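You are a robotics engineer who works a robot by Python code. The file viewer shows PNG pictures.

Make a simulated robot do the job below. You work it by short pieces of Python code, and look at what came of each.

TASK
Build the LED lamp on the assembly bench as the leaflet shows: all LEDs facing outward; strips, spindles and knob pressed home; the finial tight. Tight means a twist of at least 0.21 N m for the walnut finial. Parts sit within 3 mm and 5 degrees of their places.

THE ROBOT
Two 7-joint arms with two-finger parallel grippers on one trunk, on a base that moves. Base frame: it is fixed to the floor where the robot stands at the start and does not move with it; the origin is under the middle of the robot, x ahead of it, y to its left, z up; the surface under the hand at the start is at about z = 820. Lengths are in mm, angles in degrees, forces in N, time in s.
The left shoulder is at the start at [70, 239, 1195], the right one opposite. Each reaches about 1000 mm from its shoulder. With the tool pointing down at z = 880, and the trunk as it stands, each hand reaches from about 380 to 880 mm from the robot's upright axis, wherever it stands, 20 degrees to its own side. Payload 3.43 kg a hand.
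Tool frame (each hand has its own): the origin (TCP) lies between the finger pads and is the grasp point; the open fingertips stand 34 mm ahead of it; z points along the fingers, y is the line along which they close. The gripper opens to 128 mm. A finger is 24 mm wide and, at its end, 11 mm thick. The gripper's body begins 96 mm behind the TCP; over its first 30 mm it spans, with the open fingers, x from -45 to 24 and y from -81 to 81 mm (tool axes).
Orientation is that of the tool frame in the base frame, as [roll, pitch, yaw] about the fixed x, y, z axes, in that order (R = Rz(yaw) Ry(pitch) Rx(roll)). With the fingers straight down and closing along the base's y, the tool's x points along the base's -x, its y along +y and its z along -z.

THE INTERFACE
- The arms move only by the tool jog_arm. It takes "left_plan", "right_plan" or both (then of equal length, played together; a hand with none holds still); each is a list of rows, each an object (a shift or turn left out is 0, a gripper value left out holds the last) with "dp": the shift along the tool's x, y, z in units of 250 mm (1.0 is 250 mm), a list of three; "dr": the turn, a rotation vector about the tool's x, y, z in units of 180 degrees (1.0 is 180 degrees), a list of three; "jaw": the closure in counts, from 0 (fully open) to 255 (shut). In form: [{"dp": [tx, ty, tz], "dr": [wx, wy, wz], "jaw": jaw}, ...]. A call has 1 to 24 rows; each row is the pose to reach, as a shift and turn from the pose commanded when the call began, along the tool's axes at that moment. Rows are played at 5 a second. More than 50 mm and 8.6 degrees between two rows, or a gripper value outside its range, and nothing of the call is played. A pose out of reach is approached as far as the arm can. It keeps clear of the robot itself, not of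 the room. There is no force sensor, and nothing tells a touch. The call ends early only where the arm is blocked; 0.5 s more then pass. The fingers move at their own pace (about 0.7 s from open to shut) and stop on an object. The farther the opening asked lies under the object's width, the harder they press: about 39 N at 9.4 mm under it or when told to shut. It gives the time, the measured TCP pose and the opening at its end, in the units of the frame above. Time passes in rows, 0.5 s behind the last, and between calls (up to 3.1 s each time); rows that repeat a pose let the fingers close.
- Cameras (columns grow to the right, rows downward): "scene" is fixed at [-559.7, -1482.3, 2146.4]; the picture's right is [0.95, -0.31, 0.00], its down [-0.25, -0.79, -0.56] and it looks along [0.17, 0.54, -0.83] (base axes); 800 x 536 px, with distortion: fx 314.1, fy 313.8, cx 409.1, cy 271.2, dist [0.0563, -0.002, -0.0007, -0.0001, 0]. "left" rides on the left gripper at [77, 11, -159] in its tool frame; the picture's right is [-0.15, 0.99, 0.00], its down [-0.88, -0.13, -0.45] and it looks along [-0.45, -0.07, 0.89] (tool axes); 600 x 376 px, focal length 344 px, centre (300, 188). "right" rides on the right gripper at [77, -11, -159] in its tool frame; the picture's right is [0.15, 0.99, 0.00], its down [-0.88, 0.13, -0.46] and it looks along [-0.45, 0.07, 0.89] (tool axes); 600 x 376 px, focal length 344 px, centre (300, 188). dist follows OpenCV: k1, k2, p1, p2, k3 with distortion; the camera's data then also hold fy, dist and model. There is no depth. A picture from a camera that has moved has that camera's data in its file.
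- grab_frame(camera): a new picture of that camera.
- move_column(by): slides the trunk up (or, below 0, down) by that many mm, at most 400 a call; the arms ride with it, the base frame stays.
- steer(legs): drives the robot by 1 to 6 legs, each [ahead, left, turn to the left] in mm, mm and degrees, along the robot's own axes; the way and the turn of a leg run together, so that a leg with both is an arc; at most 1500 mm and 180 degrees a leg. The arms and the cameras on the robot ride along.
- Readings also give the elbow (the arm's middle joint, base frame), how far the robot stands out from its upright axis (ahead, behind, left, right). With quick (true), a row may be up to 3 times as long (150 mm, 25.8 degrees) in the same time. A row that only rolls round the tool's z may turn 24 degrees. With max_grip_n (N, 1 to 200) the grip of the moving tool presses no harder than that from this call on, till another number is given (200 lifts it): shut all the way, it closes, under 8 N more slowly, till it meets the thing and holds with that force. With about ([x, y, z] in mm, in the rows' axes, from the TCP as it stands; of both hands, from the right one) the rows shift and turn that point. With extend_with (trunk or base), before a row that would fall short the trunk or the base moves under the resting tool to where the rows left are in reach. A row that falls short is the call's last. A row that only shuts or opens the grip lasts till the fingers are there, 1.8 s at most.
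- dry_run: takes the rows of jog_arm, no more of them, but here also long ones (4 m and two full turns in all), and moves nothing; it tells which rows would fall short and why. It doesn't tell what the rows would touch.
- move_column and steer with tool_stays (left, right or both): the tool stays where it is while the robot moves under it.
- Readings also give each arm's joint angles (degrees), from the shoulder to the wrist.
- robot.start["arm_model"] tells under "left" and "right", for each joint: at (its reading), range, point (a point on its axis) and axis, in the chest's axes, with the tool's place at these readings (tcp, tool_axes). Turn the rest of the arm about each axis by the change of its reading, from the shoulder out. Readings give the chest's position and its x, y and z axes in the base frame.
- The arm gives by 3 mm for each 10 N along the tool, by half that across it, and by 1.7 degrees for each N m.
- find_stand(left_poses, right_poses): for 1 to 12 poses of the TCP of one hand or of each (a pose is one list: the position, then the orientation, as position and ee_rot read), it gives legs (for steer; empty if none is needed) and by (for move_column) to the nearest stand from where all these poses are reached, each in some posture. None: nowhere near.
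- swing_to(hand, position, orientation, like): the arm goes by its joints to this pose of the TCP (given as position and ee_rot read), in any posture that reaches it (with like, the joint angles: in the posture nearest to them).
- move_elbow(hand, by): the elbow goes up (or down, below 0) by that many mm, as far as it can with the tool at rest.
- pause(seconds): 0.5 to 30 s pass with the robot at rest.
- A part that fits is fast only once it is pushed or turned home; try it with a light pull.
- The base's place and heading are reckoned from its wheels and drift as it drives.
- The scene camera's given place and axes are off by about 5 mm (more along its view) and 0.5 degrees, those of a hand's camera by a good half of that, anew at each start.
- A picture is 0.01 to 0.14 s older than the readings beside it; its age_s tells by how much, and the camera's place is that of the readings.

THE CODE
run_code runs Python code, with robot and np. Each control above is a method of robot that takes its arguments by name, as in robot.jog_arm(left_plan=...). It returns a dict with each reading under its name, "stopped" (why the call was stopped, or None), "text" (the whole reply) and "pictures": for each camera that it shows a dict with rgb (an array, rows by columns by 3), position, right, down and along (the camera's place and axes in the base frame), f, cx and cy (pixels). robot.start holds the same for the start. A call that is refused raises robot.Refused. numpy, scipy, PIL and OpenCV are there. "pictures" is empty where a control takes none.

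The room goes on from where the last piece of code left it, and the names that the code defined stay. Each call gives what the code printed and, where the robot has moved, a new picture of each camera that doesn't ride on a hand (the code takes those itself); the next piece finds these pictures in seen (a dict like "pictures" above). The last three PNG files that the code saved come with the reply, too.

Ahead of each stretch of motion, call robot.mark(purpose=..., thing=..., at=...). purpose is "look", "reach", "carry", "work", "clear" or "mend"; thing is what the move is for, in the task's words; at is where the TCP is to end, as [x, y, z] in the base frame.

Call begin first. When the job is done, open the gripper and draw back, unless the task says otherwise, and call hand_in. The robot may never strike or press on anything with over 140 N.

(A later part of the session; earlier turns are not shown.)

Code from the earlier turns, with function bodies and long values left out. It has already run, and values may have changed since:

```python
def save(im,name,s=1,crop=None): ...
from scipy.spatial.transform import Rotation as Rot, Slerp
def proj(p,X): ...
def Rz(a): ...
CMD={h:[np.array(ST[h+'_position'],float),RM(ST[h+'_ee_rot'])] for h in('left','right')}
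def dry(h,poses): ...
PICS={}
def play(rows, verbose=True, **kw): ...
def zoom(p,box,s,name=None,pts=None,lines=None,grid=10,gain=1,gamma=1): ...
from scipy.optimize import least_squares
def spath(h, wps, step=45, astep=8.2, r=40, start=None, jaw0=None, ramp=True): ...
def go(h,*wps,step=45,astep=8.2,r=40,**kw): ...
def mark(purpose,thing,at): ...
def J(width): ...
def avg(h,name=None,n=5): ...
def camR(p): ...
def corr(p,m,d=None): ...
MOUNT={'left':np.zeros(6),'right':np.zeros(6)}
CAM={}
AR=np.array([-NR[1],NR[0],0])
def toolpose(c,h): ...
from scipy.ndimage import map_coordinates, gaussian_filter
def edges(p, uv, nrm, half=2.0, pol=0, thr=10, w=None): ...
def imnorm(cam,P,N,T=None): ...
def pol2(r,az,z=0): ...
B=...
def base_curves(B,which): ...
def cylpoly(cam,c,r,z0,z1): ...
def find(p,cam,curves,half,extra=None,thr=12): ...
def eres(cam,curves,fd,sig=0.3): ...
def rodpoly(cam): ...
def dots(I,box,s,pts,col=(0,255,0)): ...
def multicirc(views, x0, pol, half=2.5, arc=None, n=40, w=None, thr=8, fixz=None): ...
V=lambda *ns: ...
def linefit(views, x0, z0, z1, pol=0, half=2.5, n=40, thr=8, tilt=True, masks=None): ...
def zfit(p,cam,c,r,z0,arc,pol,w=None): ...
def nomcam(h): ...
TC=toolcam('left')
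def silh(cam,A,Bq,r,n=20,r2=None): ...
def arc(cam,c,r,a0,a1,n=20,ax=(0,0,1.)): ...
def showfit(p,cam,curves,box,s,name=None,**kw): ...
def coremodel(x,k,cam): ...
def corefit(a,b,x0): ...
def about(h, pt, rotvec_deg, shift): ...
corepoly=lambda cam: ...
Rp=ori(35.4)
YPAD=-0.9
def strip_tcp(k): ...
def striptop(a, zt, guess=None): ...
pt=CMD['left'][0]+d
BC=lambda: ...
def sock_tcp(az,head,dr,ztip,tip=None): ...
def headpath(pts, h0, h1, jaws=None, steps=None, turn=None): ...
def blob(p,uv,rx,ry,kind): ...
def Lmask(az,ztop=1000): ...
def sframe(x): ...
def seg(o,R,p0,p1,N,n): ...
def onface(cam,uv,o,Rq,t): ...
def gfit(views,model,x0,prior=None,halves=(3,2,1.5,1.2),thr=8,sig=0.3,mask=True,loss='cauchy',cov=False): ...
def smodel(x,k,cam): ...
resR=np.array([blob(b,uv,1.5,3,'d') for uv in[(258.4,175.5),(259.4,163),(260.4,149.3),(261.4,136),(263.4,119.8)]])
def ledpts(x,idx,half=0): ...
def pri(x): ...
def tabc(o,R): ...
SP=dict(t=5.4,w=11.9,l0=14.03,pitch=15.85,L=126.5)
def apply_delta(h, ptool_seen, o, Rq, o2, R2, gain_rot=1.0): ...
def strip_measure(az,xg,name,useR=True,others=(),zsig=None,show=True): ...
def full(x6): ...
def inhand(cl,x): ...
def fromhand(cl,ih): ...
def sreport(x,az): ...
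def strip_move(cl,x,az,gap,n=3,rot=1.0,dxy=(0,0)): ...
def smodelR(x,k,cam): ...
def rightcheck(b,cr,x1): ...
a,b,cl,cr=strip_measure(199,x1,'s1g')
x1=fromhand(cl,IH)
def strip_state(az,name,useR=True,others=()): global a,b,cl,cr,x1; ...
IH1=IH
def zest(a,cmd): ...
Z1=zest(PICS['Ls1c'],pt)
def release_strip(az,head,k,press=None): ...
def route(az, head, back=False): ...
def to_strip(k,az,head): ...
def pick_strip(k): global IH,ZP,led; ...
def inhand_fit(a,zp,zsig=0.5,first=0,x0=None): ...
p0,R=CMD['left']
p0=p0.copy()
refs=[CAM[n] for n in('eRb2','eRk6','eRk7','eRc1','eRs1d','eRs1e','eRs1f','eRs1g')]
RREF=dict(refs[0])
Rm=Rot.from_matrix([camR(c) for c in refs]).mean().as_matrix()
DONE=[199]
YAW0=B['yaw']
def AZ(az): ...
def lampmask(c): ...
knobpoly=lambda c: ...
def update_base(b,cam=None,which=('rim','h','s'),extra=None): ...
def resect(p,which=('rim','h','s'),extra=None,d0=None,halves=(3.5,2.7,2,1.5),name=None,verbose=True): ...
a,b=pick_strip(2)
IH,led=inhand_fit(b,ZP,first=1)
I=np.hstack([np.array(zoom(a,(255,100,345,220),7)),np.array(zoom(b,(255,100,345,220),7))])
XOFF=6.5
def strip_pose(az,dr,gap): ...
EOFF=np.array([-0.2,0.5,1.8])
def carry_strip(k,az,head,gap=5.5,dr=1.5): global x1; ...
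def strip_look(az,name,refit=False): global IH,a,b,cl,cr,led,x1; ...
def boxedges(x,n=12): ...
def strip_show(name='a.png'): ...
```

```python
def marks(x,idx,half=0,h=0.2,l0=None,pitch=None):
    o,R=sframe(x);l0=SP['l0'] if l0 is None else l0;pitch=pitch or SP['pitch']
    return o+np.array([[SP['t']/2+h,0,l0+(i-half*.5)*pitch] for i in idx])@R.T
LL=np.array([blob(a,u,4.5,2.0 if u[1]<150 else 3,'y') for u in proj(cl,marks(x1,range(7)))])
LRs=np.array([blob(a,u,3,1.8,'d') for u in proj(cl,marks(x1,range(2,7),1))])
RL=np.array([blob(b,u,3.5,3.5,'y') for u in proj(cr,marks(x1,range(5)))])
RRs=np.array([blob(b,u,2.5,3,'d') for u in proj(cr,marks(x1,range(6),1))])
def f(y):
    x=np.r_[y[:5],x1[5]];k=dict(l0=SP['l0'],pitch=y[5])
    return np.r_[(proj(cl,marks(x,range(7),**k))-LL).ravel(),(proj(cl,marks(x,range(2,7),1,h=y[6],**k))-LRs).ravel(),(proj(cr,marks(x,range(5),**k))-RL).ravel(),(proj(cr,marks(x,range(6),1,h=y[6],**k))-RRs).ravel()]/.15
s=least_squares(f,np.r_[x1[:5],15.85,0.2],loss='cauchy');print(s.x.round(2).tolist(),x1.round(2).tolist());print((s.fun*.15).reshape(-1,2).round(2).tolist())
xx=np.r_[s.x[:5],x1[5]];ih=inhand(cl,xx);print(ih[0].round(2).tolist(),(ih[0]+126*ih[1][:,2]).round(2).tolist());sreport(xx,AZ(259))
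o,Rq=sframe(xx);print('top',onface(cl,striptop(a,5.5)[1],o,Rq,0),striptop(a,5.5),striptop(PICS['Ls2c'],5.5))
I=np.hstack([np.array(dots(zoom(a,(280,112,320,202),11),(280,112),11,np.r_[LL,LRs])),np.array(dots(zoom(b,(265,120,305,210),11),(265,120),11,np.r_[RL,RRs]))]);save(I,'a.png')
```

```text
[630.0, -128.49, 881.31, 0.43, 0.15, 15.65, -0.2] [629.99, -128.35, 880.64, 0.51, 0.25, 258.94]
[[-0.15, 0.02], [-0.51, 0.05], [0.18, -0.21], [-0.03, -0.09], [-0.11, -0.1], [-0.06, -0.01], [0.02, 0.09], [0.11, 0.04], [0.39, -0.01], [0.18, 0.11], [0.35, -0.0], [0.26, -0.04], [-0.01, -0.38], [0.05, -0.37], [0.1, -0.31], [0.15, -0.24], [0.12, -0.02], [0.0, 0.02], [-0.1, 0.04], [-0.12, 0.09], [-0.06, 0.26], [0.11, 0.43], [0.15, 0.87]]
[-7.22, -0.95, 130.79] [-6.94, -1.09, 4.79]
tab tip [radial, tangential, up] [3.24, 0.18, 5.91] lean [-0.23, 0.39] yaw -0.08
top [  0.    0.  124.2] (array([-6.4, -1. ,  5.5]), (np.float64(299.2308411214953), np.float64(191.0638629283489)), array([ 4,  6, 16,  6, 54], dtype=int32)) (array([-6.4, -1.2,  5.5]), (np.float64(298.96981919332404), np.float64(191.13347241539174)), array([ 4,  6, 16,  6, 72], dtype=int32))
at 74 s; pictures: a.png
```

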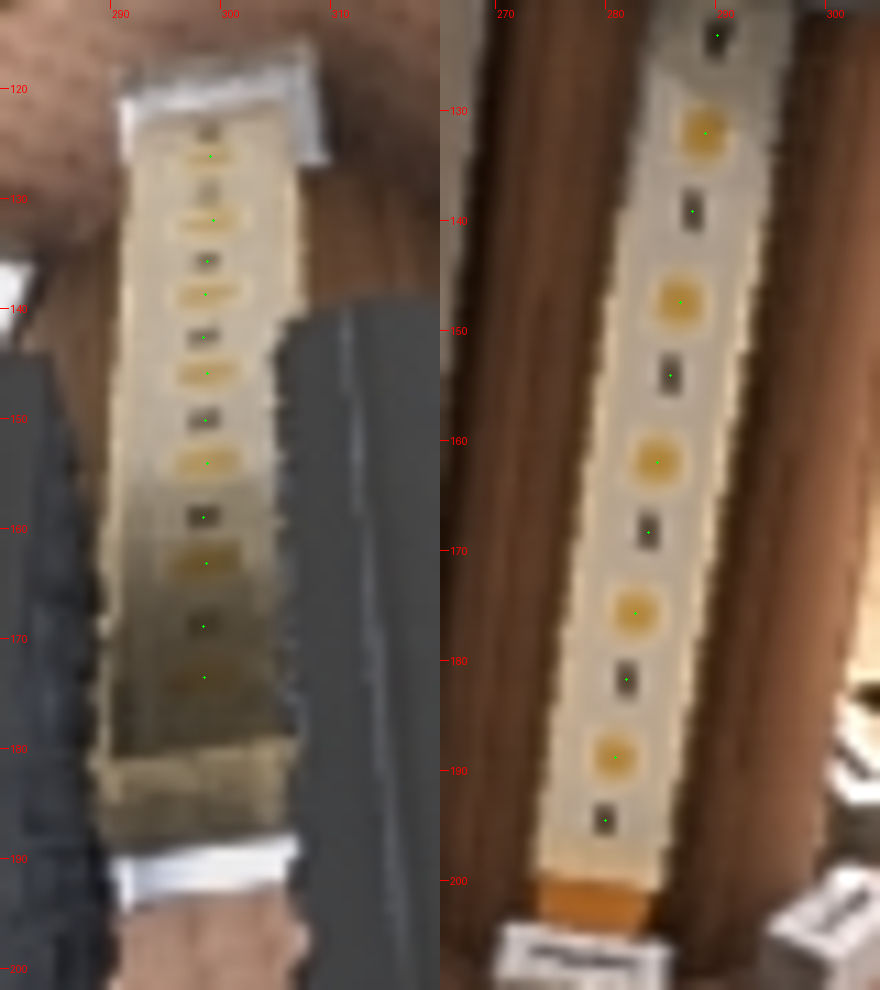

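```python
def mk(o,R,zs,h=0.2): return o+np.array([[SP['t']/2+h,0,z] for z in zs])@R.T
sets=[]
for ln,rn,ih0 in(('Ls1d','Rs1d',IH1),('Ls2d','Rs2d',ih)):
    A=PICS[ln];Bp=PICS[rn];c1=CAM['e'+ln];c2=CAM['e'+rn];xx=fromhand(c1,ih0)
    d=dict(c1=c1,c2=c2,x=xx,LL=np.array([blob(A,u,4.5,2.0 if u[1]<150 else 3,'y') for u in proj(c1,marks(xx,range(7)))]),LR=np.array([blob(A,u,3,1.8,'d') for u in proj(c1,marks(xx,range(2,7),1))]),top=striptop(A,5.5,[ih0[0][0]+1.5,-1,5.5])[1])
    if ln=='Ls1d': d['RR']=resR;d['RL']=None;d['Bp']=Bp
    else: d['RR']=RRs[:5];d['RL']=RL
    sets.append(d)
cv0=smodel(full(sets[0]['x']),1,sets[0]['c2']);fd0=[]
for P,N,T,pol in cv0:
    uv,nr=imnorm(sets[0]['c2'],P,N,T);off,ok,g=edges(sets[0]['Bp'],uv,nr,1.3,pol,5);fd0.append((np.where(ok)[0],(uv+off[:,None]*nr)[ok],nr[ok]))
def f(y):
    l0,pitch,ro,L=y[:4];r=[]
    for i,d in enumerate(sets):
        x=np.r_[y[4+5*i:9+5*i],d['x'][5]];o,R=sframe(x)
        r+=[(proj(d['c1'],mk(o,R,l0+pitch*np.arange(7)))-d['LL'])/.15,(proj(d['c1'],mk(o,R,l0+ro+pitch*np.arange(2,7)))-d['LR'])/.15,(proj(d['c1'],o+L*R[:,2])-d['top'])/.2,(proj(d['c2'],mk(o,R,l0+ro+pitch*np.arange(5)))-d['RR'])/[.2,.3]]
        if d['RL'] is not None: r.append((proj(d['c2'],mk(o,R,l0+pitch*np.arange(5)))-d['RL'])/.15)
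        else: r.append(eres(d['c2'],smodel(full(x),1,None),fd0,0.3))
    return np.concatenate([np.ravel(v) for v in r])
s=least_squares(f,np.r_[14,15.8,-7.5,126,sets[0]['x'][:5],sets[1]['x'][:5]],loss='cauchy');print(s.x.round(2).tolist(),np.abs(s.fun).max(),np.median(np.abs(s.fun)))
SP.update(l0=s.x[0],pitch=s.x[1],ro=s.x[2],L=s.x[3])
ihs=[inhand(d['c1'],np.r_[s.x[4+5*i:9+5*i],d['x'][5]]) for i,d in enumerate(sets)]
for i_ in ihs: print(i_[0].round(2).tolist(),(i_[0]+SP['L']*i_[1][:,2]).round(2).tolist())
def inhand_fit(a,zp,zsig=0.4,first=0):
    def fr(y):
        R=Rot.from_rotvec(np.radians([y[4],y[3],0])).as_matrix()@np.diag([1,-1,-1.]);return np.array(y[:3]),R
    lp=lambda y,idx,ro=0:mk(*fr(y),SP['l0']+ro+SP['pitch']*np.array(idx))
    top=striptop(a,zp-SP['L'],[-XOFF-1,YPAD,zp-SP['L']])
    F=a['rgb'].astype(float);G=((F[:,:,0]+F[:,:,1])/2-F[:,:,2])/(F.mean(2)+20);best=None
    for dx in np.arange(-3.5,2.6,0.2):
        yy=np.array([top[0][0]+dx,YPAD,zp,np.degrees(dx/SP['L']),0]);u=proj(TC,lp(yy,range(first,7)));u2=proj(TC,lp(yy,range(first+1,7),SP['ro']))
        sc_=map_coordinates(G,[u[:,1]-.5,u[:,0]-.5],order=1).mean()-map_coordinates(G,[u2[:,1]-.5,u2[:,0]-.5],order=1).mean()
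        if best is None or sc_>best[0]: best=(sc_,yy)
    y=best[1];idx=range(first,7);idr=range(max(first+1,2),7)
    L=np.array([blob(a,u,4.5,2.0 if u[1]<150 else 3,'y') for u in proj(TC,lp(y,idx))]);Rr=np.array([blob(a,u,3,1.8,'d') for u in proj(TC,lp(y,idr,SP['ro']))])
    def f(y): 
        o,R=fr(y);return np.r_[((proj(TC,lp(y,idx))-L)/.15).ravel(),((proj(TC,lp(y,idr,SP['ro']))-Rr)/.15).ravel(),(proj(TC,o+SP['L']*R[:,2])-top[1])/.2,(y[2]-zp)/zsig]
    s=least_squares(f,y,loss='cauchy');o,R=fr(s.x)
    print('in hand',s.x.round(2).tolist(),'top',(o+SP['L']*R[:,2]).round(2).tolist(),'max res',np.abs(s.fun).max().round(1),'prior z',round(zp,2))
    return (o,R),list(L)
for n,z,fi in(('Ls1d',ihs[0][0][2],0),('Ls1c',ihs[0][0][2],1),('Ls2d',ihs[1][0][2],0),('Ls2c',ihs[1][0][2],1)): inhand_fit(PICS[n],z,first=fi)
print(zest(PICS['Ls1c'],pt),ZP-IH1[0][2]+Z1)
```

```text
[12.04, 15.81, -7.08, 123.48, 610.57, -105.43, 890.08, -0.81, -0.27, 630.1, -128.03, 882.54, 0.38, -0.14] 917.726148898248 780.5840711349811
[-10.79, -0.9, 129.22] [-9.12, -1.0, 5.75]
[-7.68, -0.95, 129.56] [-6.77, -1.12, 6.08]
in hand [-10.81, -0.91, 129.2, -0.79, -0.04] top [-9.11, -1.0, 5.73] max res 2.2 prior z 129.22
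in hand [-10.86, -1.09, 129.21, -0.81, 0.08] top [-9.1, -0.92, 5.74] max res 4.4 prior z 129.22
in hand [-7.68, -1.0, 129.61, -0.41, -0.05] top [-6.81, -1.11, 6.13] max res 3.3 prior z 129.56
in hand [-7.87, -1.41, 129.56, -0.55, 0.16] top [-6.69, -1.06, 6.08] max res 2.8 prior z 129.56
966.0289775042696 965.9027247374746
at 74 s; pictures: none, as the robot has not moved
```

```python
def eres2(cam,curves,fd,sig=0.3): return np.concatenate([((proj(cam,c[0][i])-e)*nr).sum(1)/sig for c,(i,e,nr) in zip(curves,fd)])
def bedge(x): 
    o,R=sframe(x);t,w=SP['t']/2,SP['w']/2;return [(*seg(o,R,(t,-w+1.5,0),(t,w-1.5,0),(0,0,-1),8),-1)]
P,N,T,pol=bedge(sets[1]['x'])[0];uv,nr=imnorm(sets[1]['c2'],P,N,T);off,ok,g=edges(PICS['Rs2d'],uv,nr,2,-1,5);fd1=[(np.where(ok)[0],(uv+off[:,None]*nr)[ok],nr[ok])];print(off.round(2))
def f(y):
    l0,pitch,ro,L=y[:4];r=[]
    for i,d in enumerate(sets):
        x=np.r_[y[4+5*i:9+5*i],d['x'][5]];o,R=sframe(x)
        r+=[(proj(d['c1'],mk(o,R,l0+pitch*np.arange(7)))-d['LL'])/.15,(proj(d['c1'],mk(o,R,l0+ro+pitch*np.arange(2,7)))-d['LR'])/.15,(proj(d['c1'],o+L*R[:,2])-d['top'])/.2,(proj(d['c2'],mk(o,R,l0+ro+pitch*np.arange(5)))-d['RR'])/[.2,.3]]
        if d['RL'] is not None: r+=[(proj(d['c2'],mk(o,R,l0+pitch*np.arange(5)))-d['RL'])/.15,eres2(d['c2'],bedge(x),fd1,0.3)]
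        else: r.append(eres2(d['c2'],smodel(full(x),1,None),fd0,0.4))
    return np.concatenate([np.ravel(v) for v in r])
s=least_squares(f,np.r_[14,15.8,-7.5,126,sets[0]['x'][:5],sets[1]['x'][:5]],loss='cauchy');print(s.x.round(2).tolist(),np.abs(s.fun).max(),np.median(np.abs(s.fun)))
SP.update(l0=s.x[0],pitch=s.x[1],ro=s.x[2],L=s.x[3])
ihs=[inhand(d['c1'],np.r_[s.x[4+5*i:9+5*i],d['x'][5]]) for i,d in enumerate(sets)]
for i_ in ihs: print(i_[0].round(2).tolist(),(i_[0]+SP['L']*i_[1][:,2]).round(2).tolist())
ZP=ihs[1][0][2];IH1=ihs[0];Z1=965.95-(0.5*(ihs[0][0][2]+ihs[1][0][2])-IH1[0][2])
IH,led=inhand_fit(PICS['Ls2d'],ZP);x1=fromhand(cl,IH);sreport(x1,AZ(259))
```

```text
[0.3 0.7 0.6 0.5 0.3 0.2 0.4 0.7]
[14.19, 15.8, -7.04, 125.6, 610.7, -105.41, 887.71, -0.8, -0.27, 630.08, -128.05, 880.42, 0.39, -0.12] 3.616246002340707 0.36929695421690667
[-10.92, -0.92, 131.59] [-9.25, -1.02, 6.0]
[-7.67, -0.95, 131.68] [-6.79, -1.12, 6.09]
in hand [-7.67, -0.99, 131.74, -0.38, -0.06] top [-6.83, -1.12, 6.14] max res 3.3 prior z 131.68
tab tip [radial, tangential, up] [2.76, 0.22, 4.96] lean [0.03, 0.38] yaw -0.08
at 74 s; pictures: none, as the robot has not moved
```

```python
play({'left':strip_move(cl,x1,AZ(259),2.0,n=2,rot=0.7)})
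e=strip_look(259,'s2e');strip_show()
```

```text
left t 74.9 pos [ 628.1 -130.9 1006.8] err [ 0.3 -0.5 -0.9] rot err [-0.04, 0.16, 0.12] grip 10.7 q [108.6, -5.1, -112.0, 70.5, 116.5, -74.5, 147.5]
tab tip [radial, tangential, up] [0.78, 0.51, 2.77] lean [-0.4, 0.17] yaw 0.05
seen-cmd [1.1, -1.3, 2.3] slip px [0.01, -0.03] [0.11, -0.04] fit 165 0.17 167 0.11
at 75 s; pictures: scene, a.png
```

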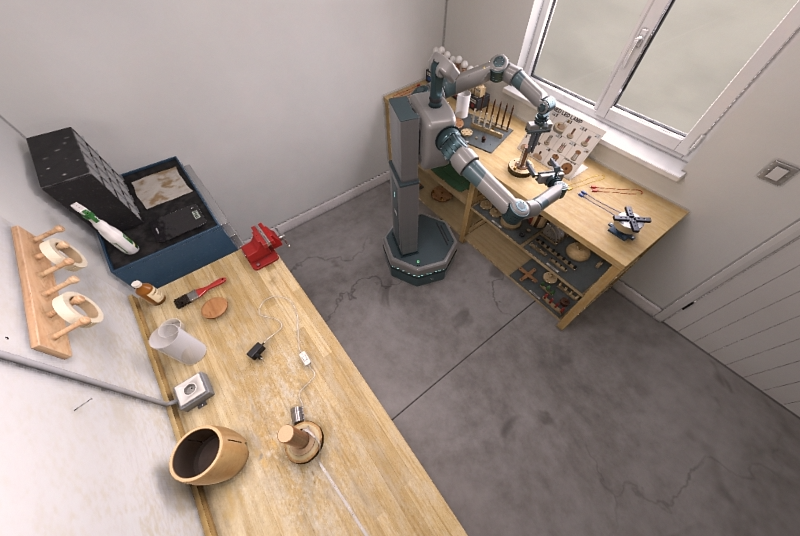

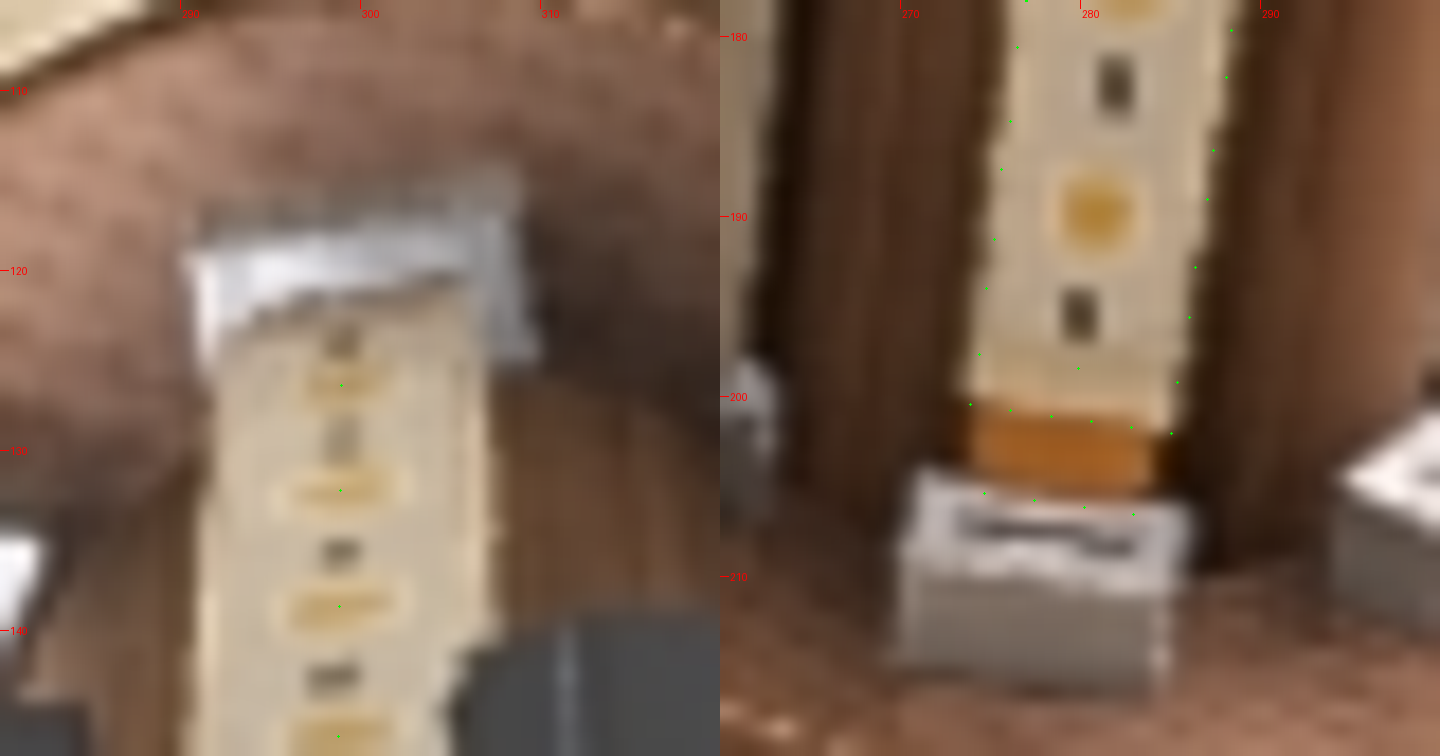

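```python
def strip_align(az,name,tol=0.5,maxit=3):
    e=sreport(x1,AZ(az))
    for it in range(maxit):
        if abs(e[0])<tol and abs(e[1])<tol+.1 and e[2]<3.6: break
        play({'left':strip_move(cl,x1,AZ(az),min(2.0,max(e[2]-1.5,0.5)),n=1 if np.linalg.norm(e[:2])<1.5 else 2,rot=0)},verbose=False)
        e=strip_look(az,name+str(it))
    return e
def strip_enter(az,k,name):
    e=sreport(x1,AZ(az));p0,R=CMD['left'];p0=p0.copy();d=Rz(AZ(az))@np.array([-e[0],-e[1],0])
    mark('work','LED strip %d'%k,p0+[0,0,-e[2]-8])
    play({'left':[(p0+d+[0,0,-0.3],R,255),(p0+d+[0,0,-(e[2]+4.5)/2],R,255),(p0+d+[0,0,-e[2]-4.5],R,255)]},verbose=False)
    return strip_look(az,name)
def strip_press(az,name):
    o,Rq=sframe(x1);e=sreport(x1,AZ(az))
    p,R=apply_delta('left',toolpose(cl,'left')[0],o-8*Rq[:,2],Rq,o-8*Rq[:,2],Rz(AZ(az)),0.6);D=8+e[2]+8
    play({'left':[(p+[0,0,-D*f_],R,255) for f_ in(.3,.6,.85,1)]},verbose=False)
    return strip_look(az,name)
e=strip_align(259,'s2f')
if abs(e[0])<0.6 and abs(e[1])<0.7:
    e=strip_enter(259,2,'s2g')
    if e[2]<-3: e=strip_press(259,'s2h')
strip_show()
```

```text
tab tip [radial, tangential, up] [0.78, 0.51, 2.77] lean [-0.4, 0.17] yaw 0.05
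tab tip [radial, tangential, up] [0.56, 0.07, 1.68] lean [-0.37, 0.08] yaw 0.02
seen-cmd [0.9, -1.9, 2.7] slip px [0.02, -0.06] [0.01, -0.02] fit 165 0.16 168 0.12
tab tip [radial, tangential, up] [0.31, -0.54, 0.55] lean [-0.45, 0.04] yaw 0.04
seen-cmd [0.2, -1.9, 2.8] slip px [0.08, -0.07] [-0.1, 0.03] fit 166 0.15 166 0.13
tab tip [radial, tangential, up] [0.31, -0.54, 0.55] lean [-0.45, 0.04] yaw 0.04
tab tip [radial, tangential, up] [-0.23, -0.18, -4.94] lean [-0.38, 0.07] yaw 0.04
seen-cmd [0.1, -1.8, 2.3] slip px [0.05, -0.11] [0.06, -0.05] fit 164 0.16 172 0.11
tab tip [radial, tangential, up] [-0.23, -0.18, -4.94] lean [-0.38, 0.07] yaw 0.04
tab tip [radial, tangential, up] [-0.03, 0.15, -8.15] lean [-0.17, -0.07] yaw 0.1
seen-cmd [0.2, -1.9, 10.2] slip px [0.15, -0.12] [-0.01, -0.06] fit 160 0.17 170 0.12
at 78 s; pictures: scene, a.png
```

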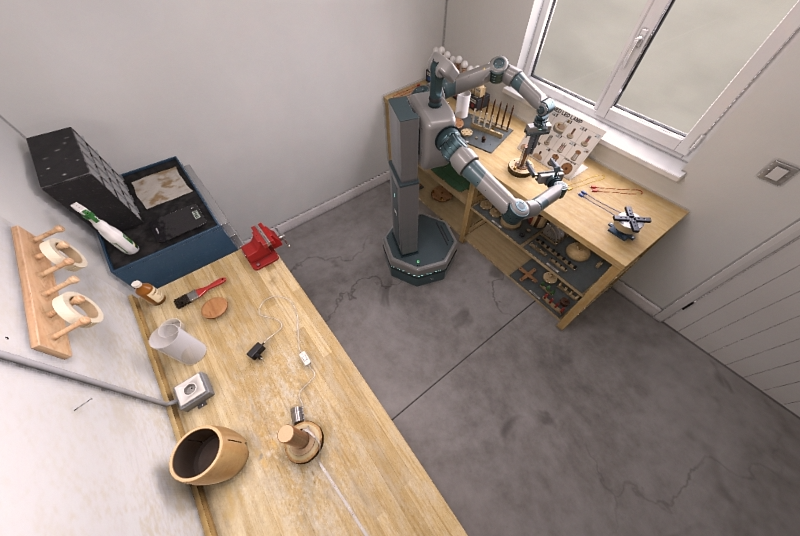

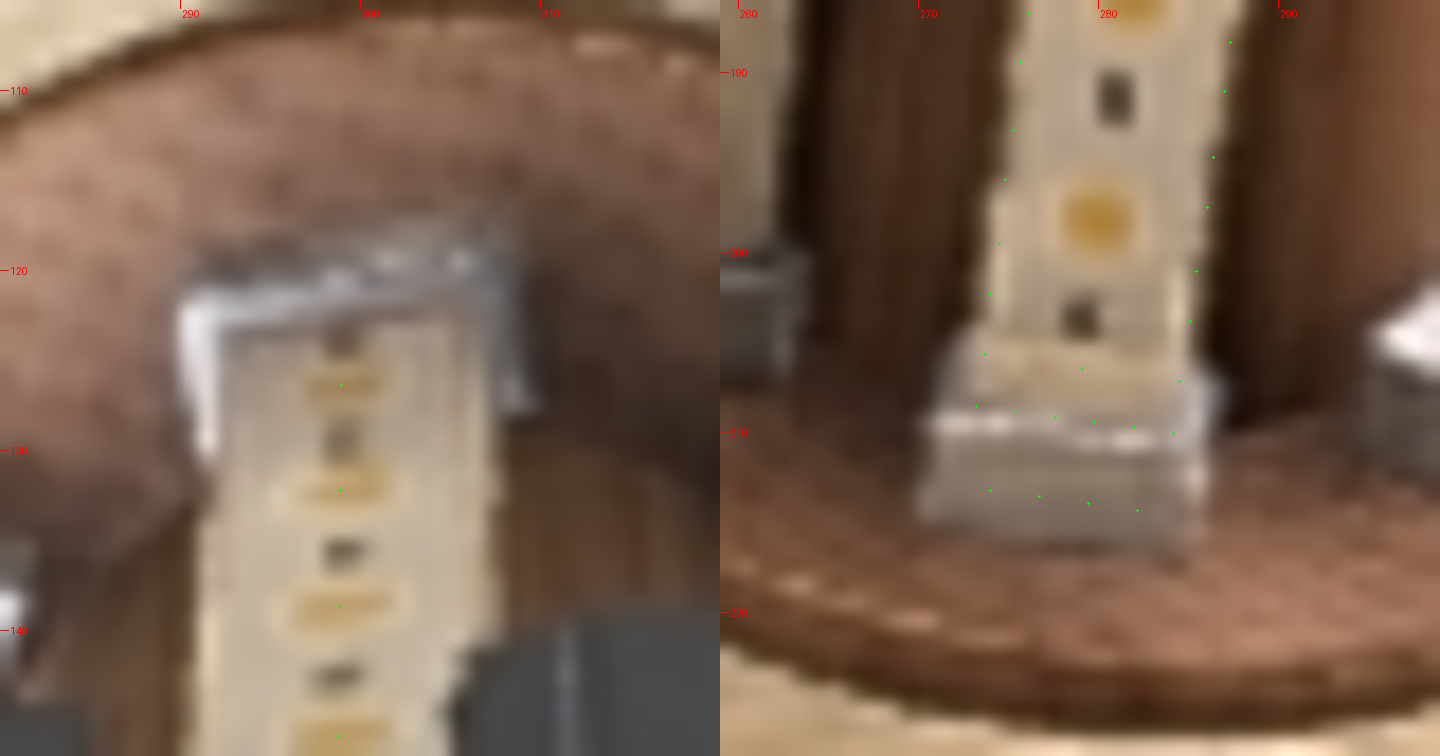

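```python
ELOG=[(19,[-0.3,0.8]),(79,[0.5,-1.6]),(-10,[0.2,0.9])]
def eoff(head):
    A=[];y=[]
    for h,e in ELOG:
        c,s_=np.cos(np.radians(h)),np.sin(np.radians(h));A+=[[1,0,c,-s_],[0,1,s_,c]];y+=list(e)
    A=np.array(A+list(np.eye(4)*0.5));y=np.r_[y,np.zeros(4)];m=np.linalg.lstsq(A,y,rcond=None)[0]
    return np.r_[m[:2]+Rz(head)[:2,:2]@m[2:],1.8]
def finish_strip(az,head,k):
    p0,R=CMD['left'];p0=p0.copy();e=toolpose(cl,'left')[0]-p0;ELOG.append((head,e[:2]));up_=e[2]-3.3
    mark('clear','LED strip %d'%k,p0+pol2(25,az,50))
    play({'left':[(p0+[0,0,up_/2],R,255),(p0+[0,0,up_],R,255),(p0+[0,0,up_],R,J(22)),(p0+[0,0,up_],R,J(22))]},verbose=False);DONE.append(az)
finish_strip(259,79,2);ELOG.pop()
to_strip(3,259,79)
b=avg('right','Rs2k',3);update_base(b);save(b,'b.png',2)
a,b=pick_strip(3)
IH,led=inhand_fit(b,ZP,first=1)
I=np.hstack([np.array(zoom(a,(255,100,345,220),5)),np.array(zoom(b,(255,100,345,220),5))]);save(I,'a.png')
```

```text
left t 82.9 pos [ 604.1  311.3 1007.5] err [-0.3 -0.5  1. ] rot err [0.12, -0.16, 0.1] grip 24.3 q [113.5, 48.7, -116.0, 102.3, 103.2, -79.1, 84.4]
base [635.97, -96.5, 199.06] moved [0.04, 0.16, 0.03] med 0.12
top in tool [-8.1 -1.8 47. ] (np.float64(298.50982066609737), np.float64(163.91545687446626)) [ 3  6 15 13 78]
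left t 84.3 pos [605.4 311.4 965.9] err [-0.8 -0.7  1.4] rot err [0.11, 0.2, -0.0] grip 11.0 q [109.2, 48.4, -116.6, 102.1, 100.0, -75.9, 85.0]
in hand [-7.11, -0.52, 131.21, -0.59, -0.28] top [-5.8, -1.13, 5.62] max res 3.8 prior z 131.21
at 84 s; pictures: scene, b.png, a.png
```

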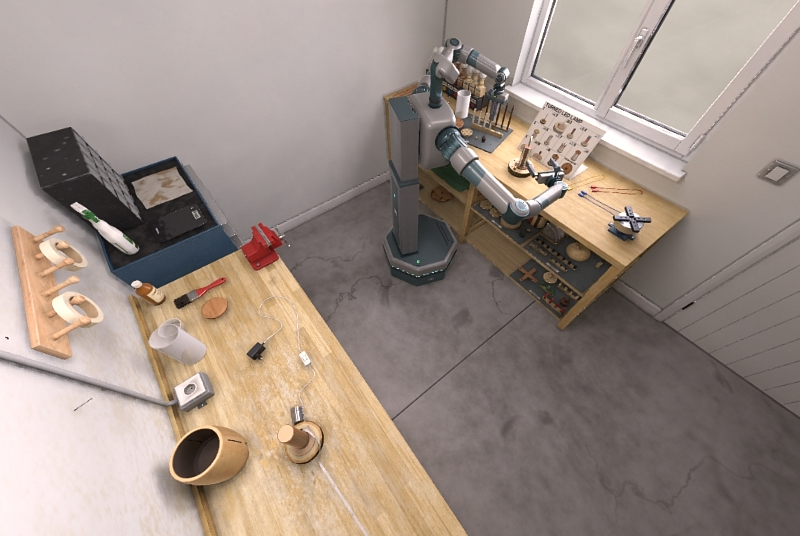

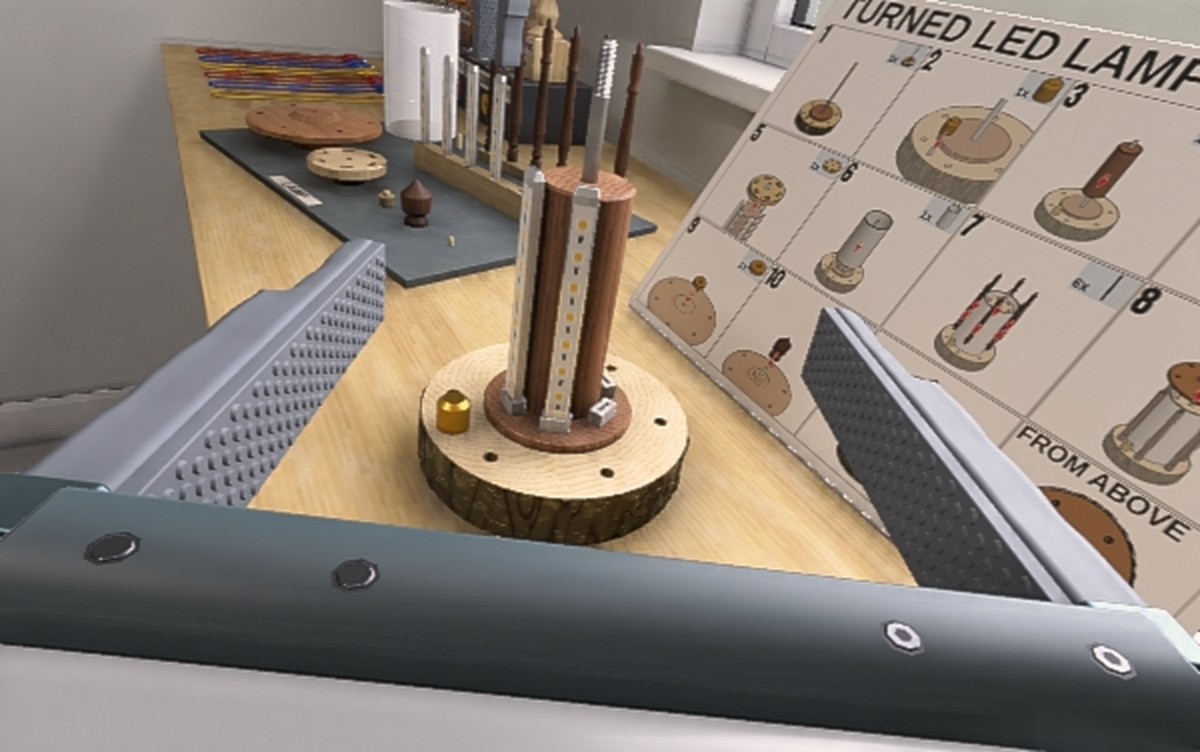

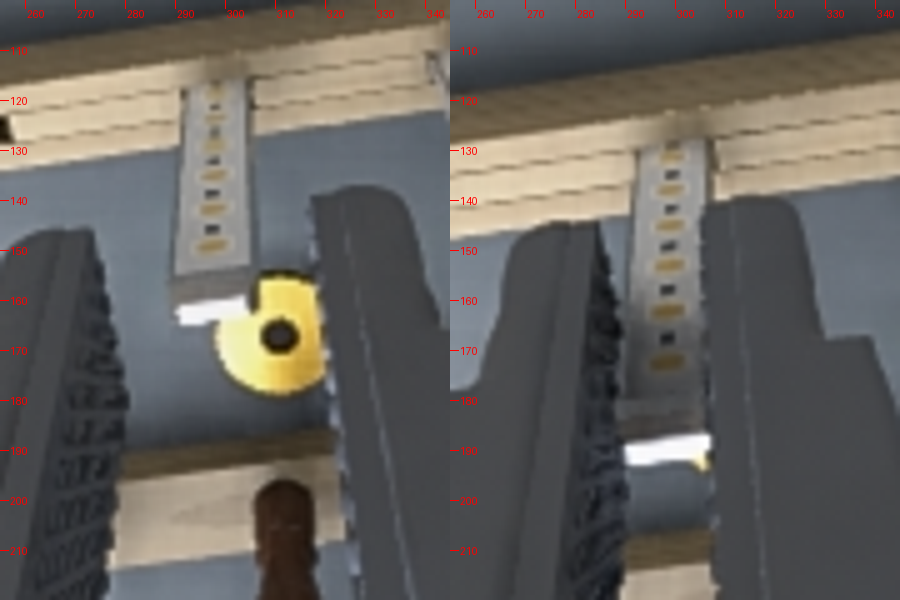

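```python
EOFF=eoff(-41);print(EOFF)
carry_strip(3,139,-41,gap=5.0,dr=1.8)
e=strip_look(139,'s3d',True);strip_show();save(a,'b.png',2)
```

```text
[0.7 1.3 1.8]
every row is in reach
left t 88.0 pos [ 607.1  -74.8 1011.4] err [-1.2 -1.9  1.5] rot err [-0.37, 0.06, 0.15] grip 11.0 q [104.2, 4.6, -102.5, 82.5, 106.2, -81.0, 34.1]
in hand [-6.96, -0.7, 131.24, -0.52, -0.15] top [-5.82, -1.03, 5.65] max res 9.6 prior z 131.21
tab tip [radial, tangential, up] [1.42, 1.87, 5.6] lean [-0.05, -0.3] yaw 0.17
seen-cmd [0.3, 0.0, 2.4] slip px [0.0, -0.0] [-0.0, -0.0] fit 176 0.16 166 0.12
at 88 s; pictures: scene, a.png, b.png
```

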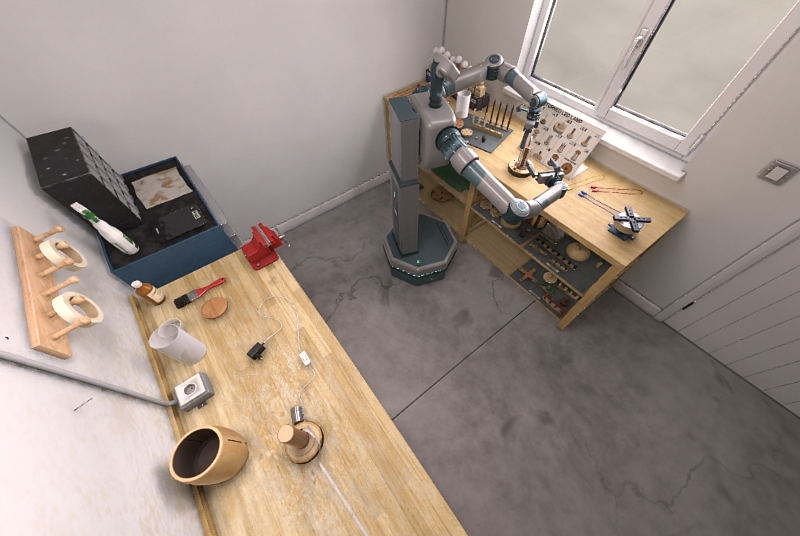

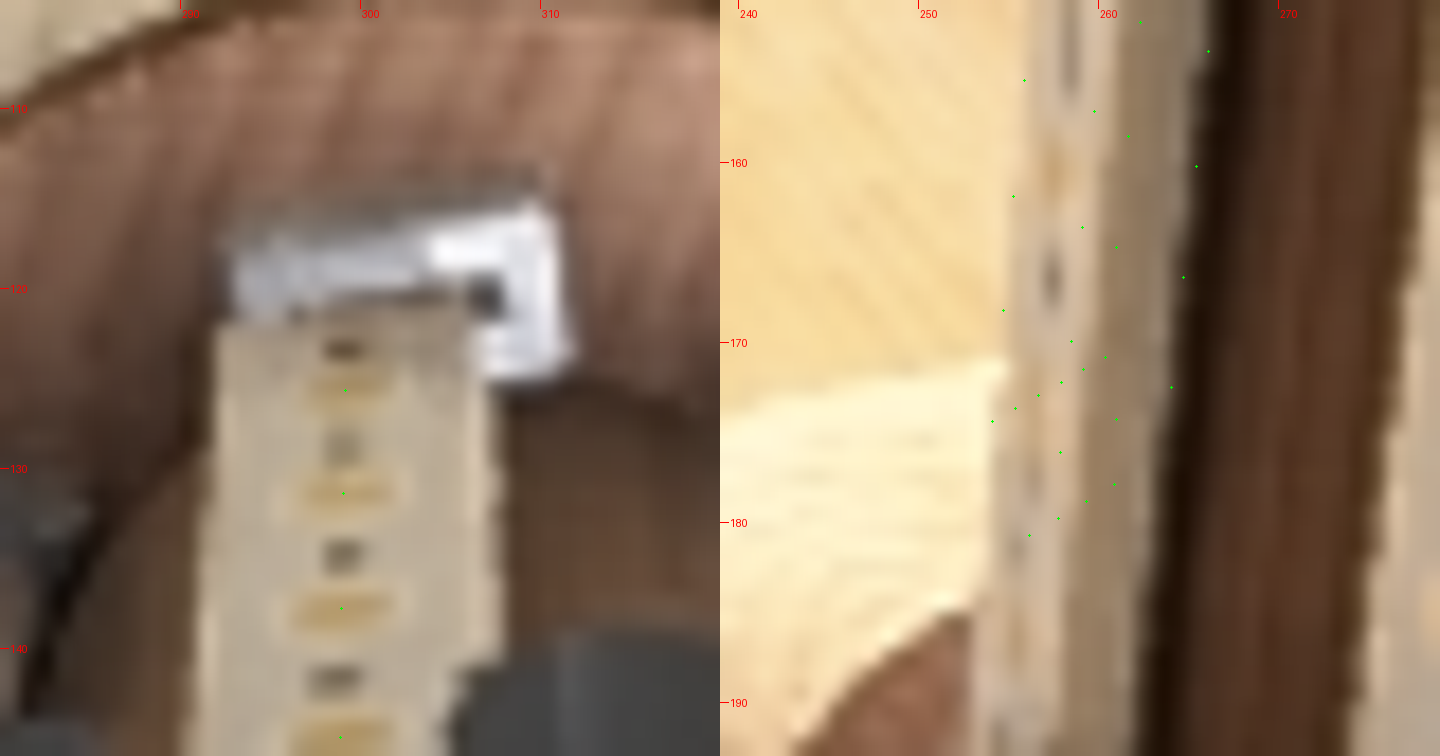

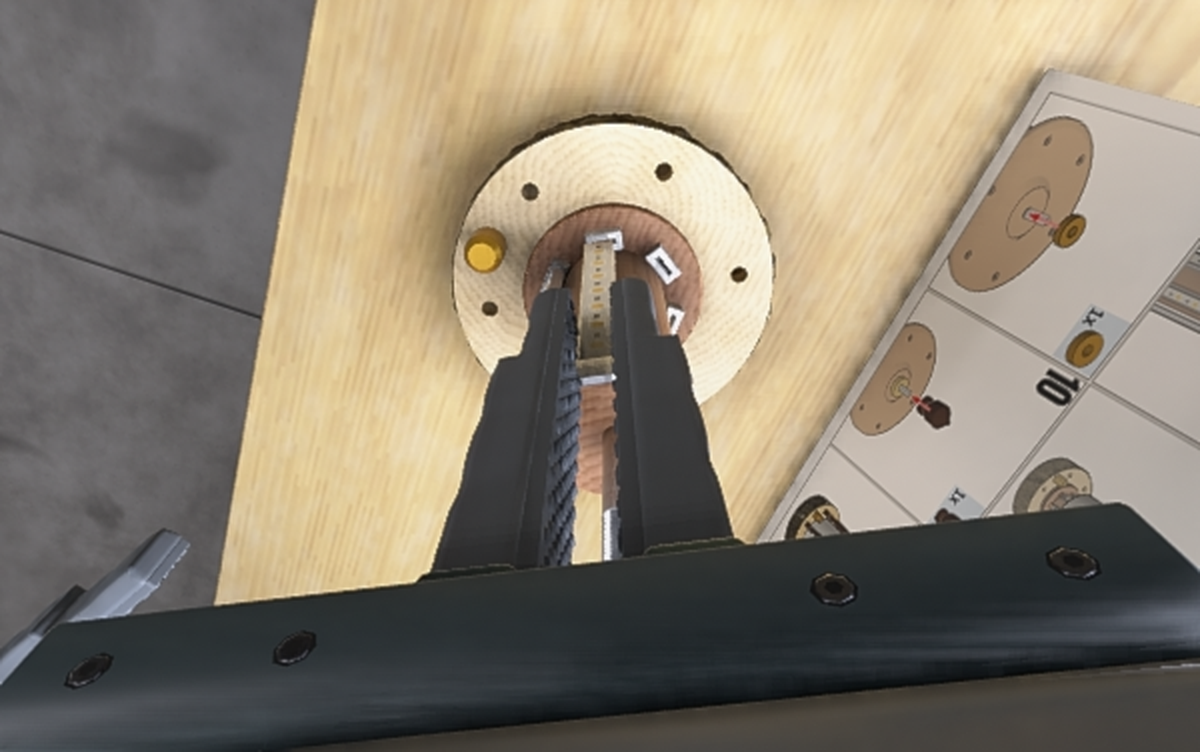

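```python
def strip_insert(az,k):
    e=strip_align(az,'s%df'%k,tol=0.6)
    if abs(e[0])<0.7 and abs(e[1])<0.8:
        e=strip_enter(az,k,'s%dg'%k)
        if e[2]<-3: e=strip_press(az,'s%dh'%k)
    strip_show();return e
e=strip_insert(139,3)
```

```text
tab tip [radial, tangential, up] [1.42, 1.87, 5.6] lean [-0.05, -0.3] yaw 0.17
tab tip [radial, tangential, up] [0.58, 0.21, 2.75] lean [0.01, -0.35] yaw 0.29
seen-cmd [-0.4, 0.4, 3.2] slip px [-0.11, -0.01] [-0.05, -0.01] fit 182 0.19 165 0.12
tab tip [radial, tangential, up] [0.58, 0.21, 2.75] lean [0.01, -0.35] yaw 0.29
tab tip [radial, tangential, up] [0.2, 0.28, -5.12] lean [0.16, -0.43] yaw 0.45
seen-cmd [-0.9, 0.7, 2.5] slip px [-0.08, -0.07] [-0.05, -0.05] fit 179 0.19 172 0.12
tab tip [radial, tangential, up] [0.2, 0.28, -5.12] lean [0.16, -0.43] yaw 0.45
tab tip [radial, tangential, up] [0.02, -0.09, -7.77] lean [0.16, 0.04] yaw 0.35
seen-cmd [-1.0, 0.6, 10.7] slip px [-0.18, -0.04] [-0.11, 0.05] fit 174 0.17 170 0.12
at 91 s; pictures: scene, a.png
```

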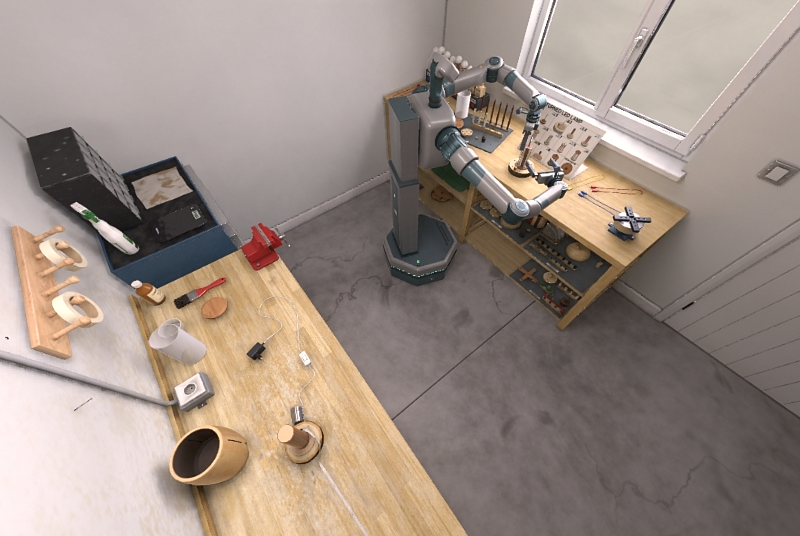

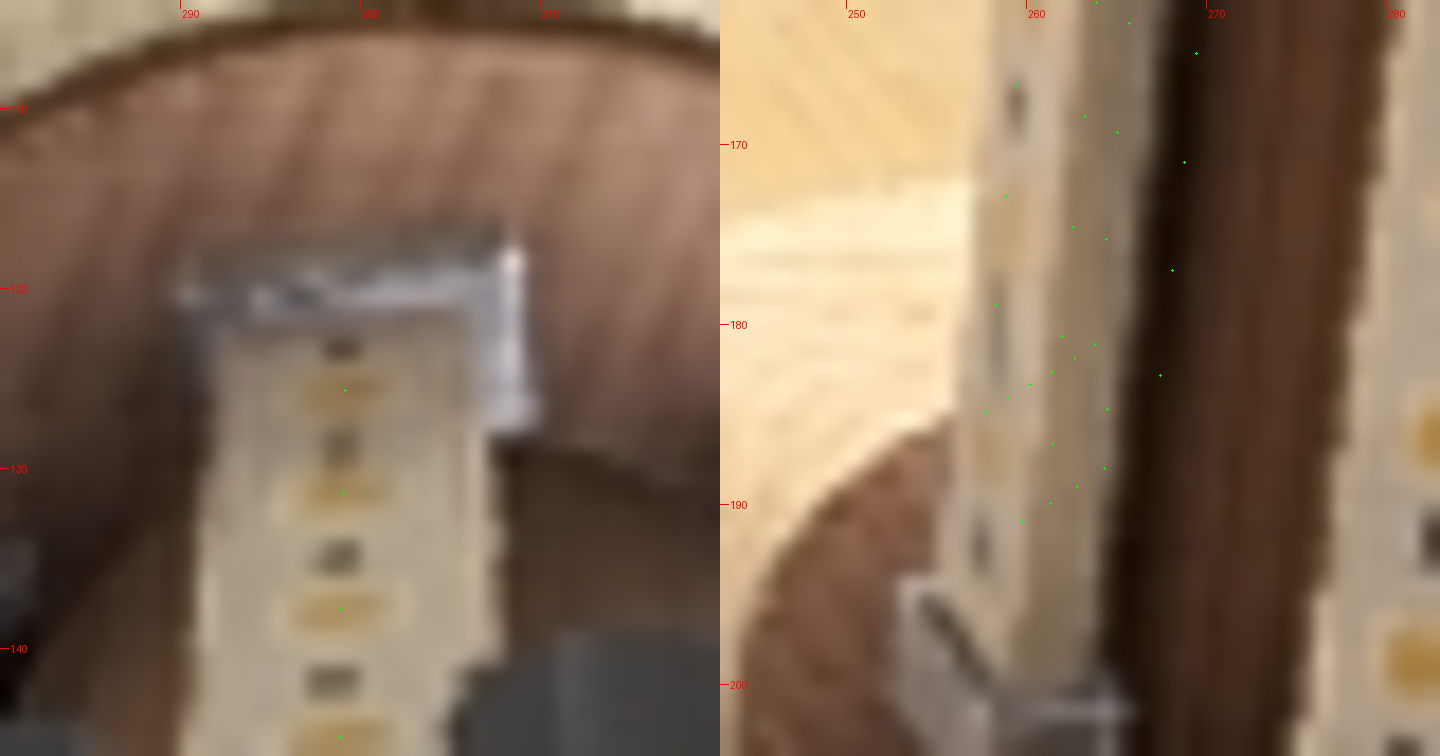

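```python
finish_strip(139,-41,3)
to_strip(4,139,-41)
b=avg('right','Rs3k',3);update_base(b);save(b,'b.png',2)
XOFF=7.0
a,b=pick_strip(4)
IH,led=inhand_fit(b,ZP,first=1)
I=np.hstack([np.array(zoom(a,(255,100,345,220),5)),np.array(zoom(b,(255,100,345,220),5))]);save(I,'a.png')
```

```text
left t 95.2 pos [ 579.4  348.4 1007.1] err [ 1.2 -0.2 -0.3] rot err [-0.16, -0.12, -0.3] grip 23.8 q [114.5, 54.7, -116.2, 106.0, 101.8, -80.4, 82.4]
base [637.76, -97.27, 198.61] moved [1.79, -0.77, -0.44] med 0.13
top in tool [-6.7 -0.3 47. ] (np.float64(300.5322391559203), np.float64(161.58909730363422)) [ 6  6 15  6 56]
left t 96.6 pos [576.9 348.5 965.7] err [-0.7 -0.4  0.3] rot err [0.02, 0.14, 0.2] grip 10.9 q [110.8, 54.5, -118.0, 106.5, 98.6, -76.3, 83.7]
in hand [-9.61, -1.01, 131.73, -0.78, -0.02] top [-7.91, -1.06, 6.15] max res 4.8 prior z 131.74
at 97 s; pictures: scene, b.png, a.png
```

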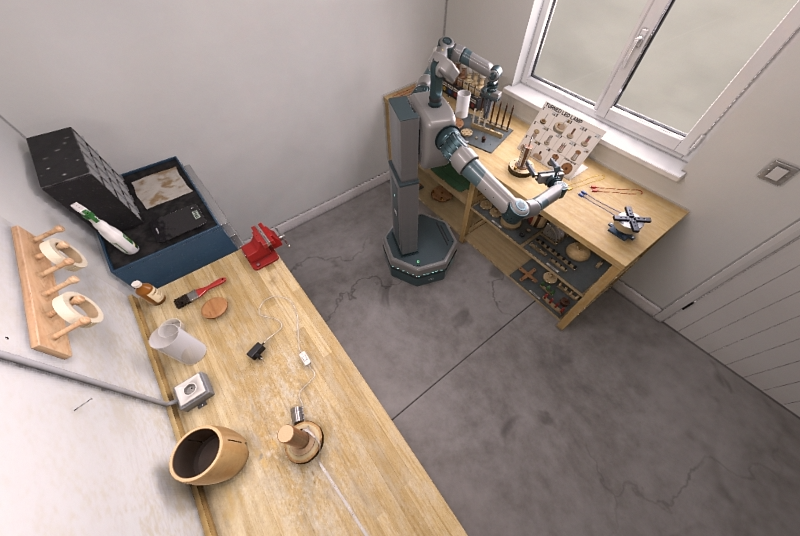

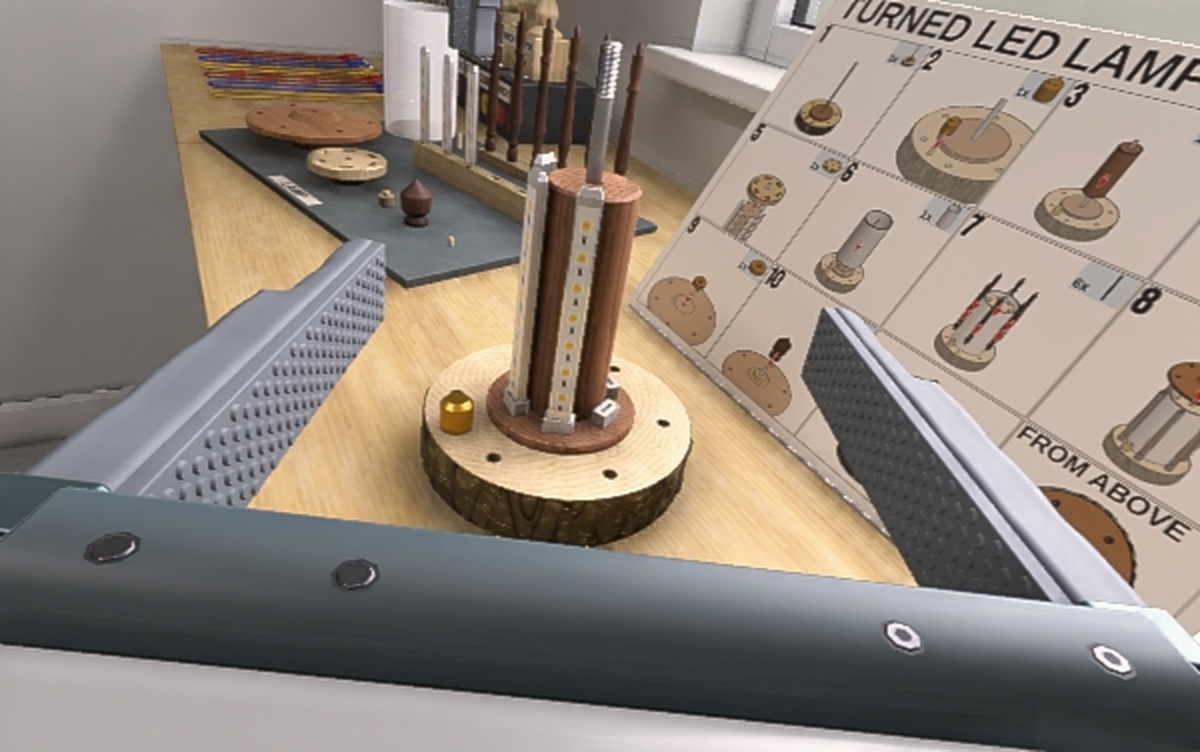

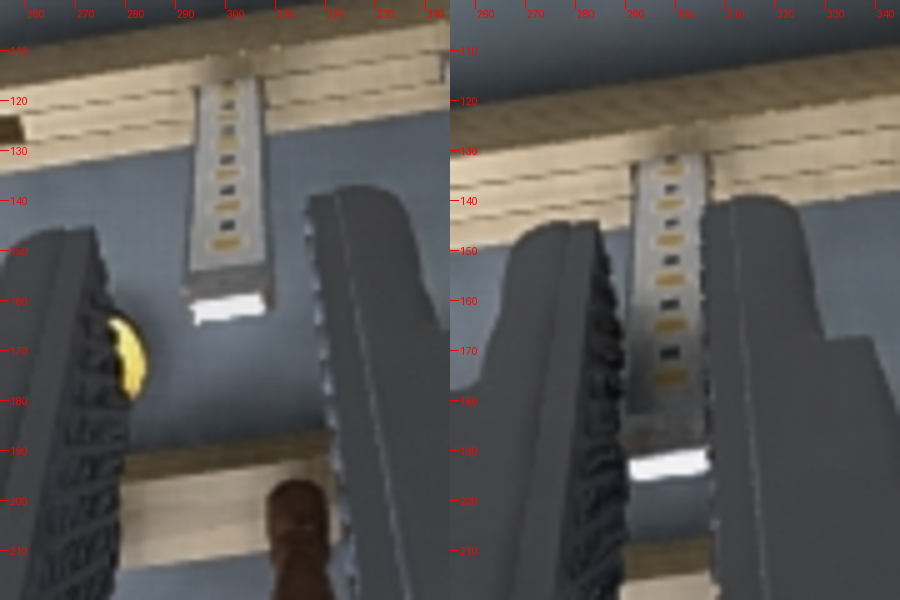

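```python
ELOG[-1]=(-41,[0.0,0.3])
def finish_strip(az,head,k):
    p0,R=CMD['left'];p0=p0.copy();e=toolpose(cl,'left')[0]-p0;up_=e[2]-3.3
    mark('clear','LED strip %d'%k,p0+pol2(25,az,50))
    play({'left':[(p0+[0,0,up_/2],R,255),(p0+[0,0,up_],R,255),(p0+[0,0,up_],R,J(22)),(p0+[0,0,up_],R,J(22))]},verbose=False);DONE.append(az)
EOFF=eoff(-101);print(EOFF)
carry_strip(4,79,-101,gap=5.0,dr=1.8)
e=strip_look(79,'s4d',True);ELOG.append((-101,(toolpose(cl,'left')[0]-CMD['left'][0])[:2]));strip_show();save(a,'b.png',2)
```

```text
[1.3 0.7 1.8]
every row is in reach
left t 101.8 pos [ 644.1  -60.1 1009.8] err [-1.   0.  -0.7] rot err [-0.1, -0.11, -0.01] grip 10.9 q [101.4, 4.8, -99.2, 76.1, 102.4, -85.2, -31.5]
in hand [-9.37, -0.86, 131.78, -0.62, -0.02] top [-8.0, -0.91, 6.19] max res 6.1 prior z 131.74
tab tip [radial, tangential, up] [1.97, -2.44, 5.25] lean [-0.07, 0.26] yaw 0.17
seen-cmd [3.0, 0.5, 2.1] slip px [-0.0, -0.0] [-0.0, -0.0] fit 168 0.19 160 0.12
at 102 s; pictures: scene, a.png, b.png
```

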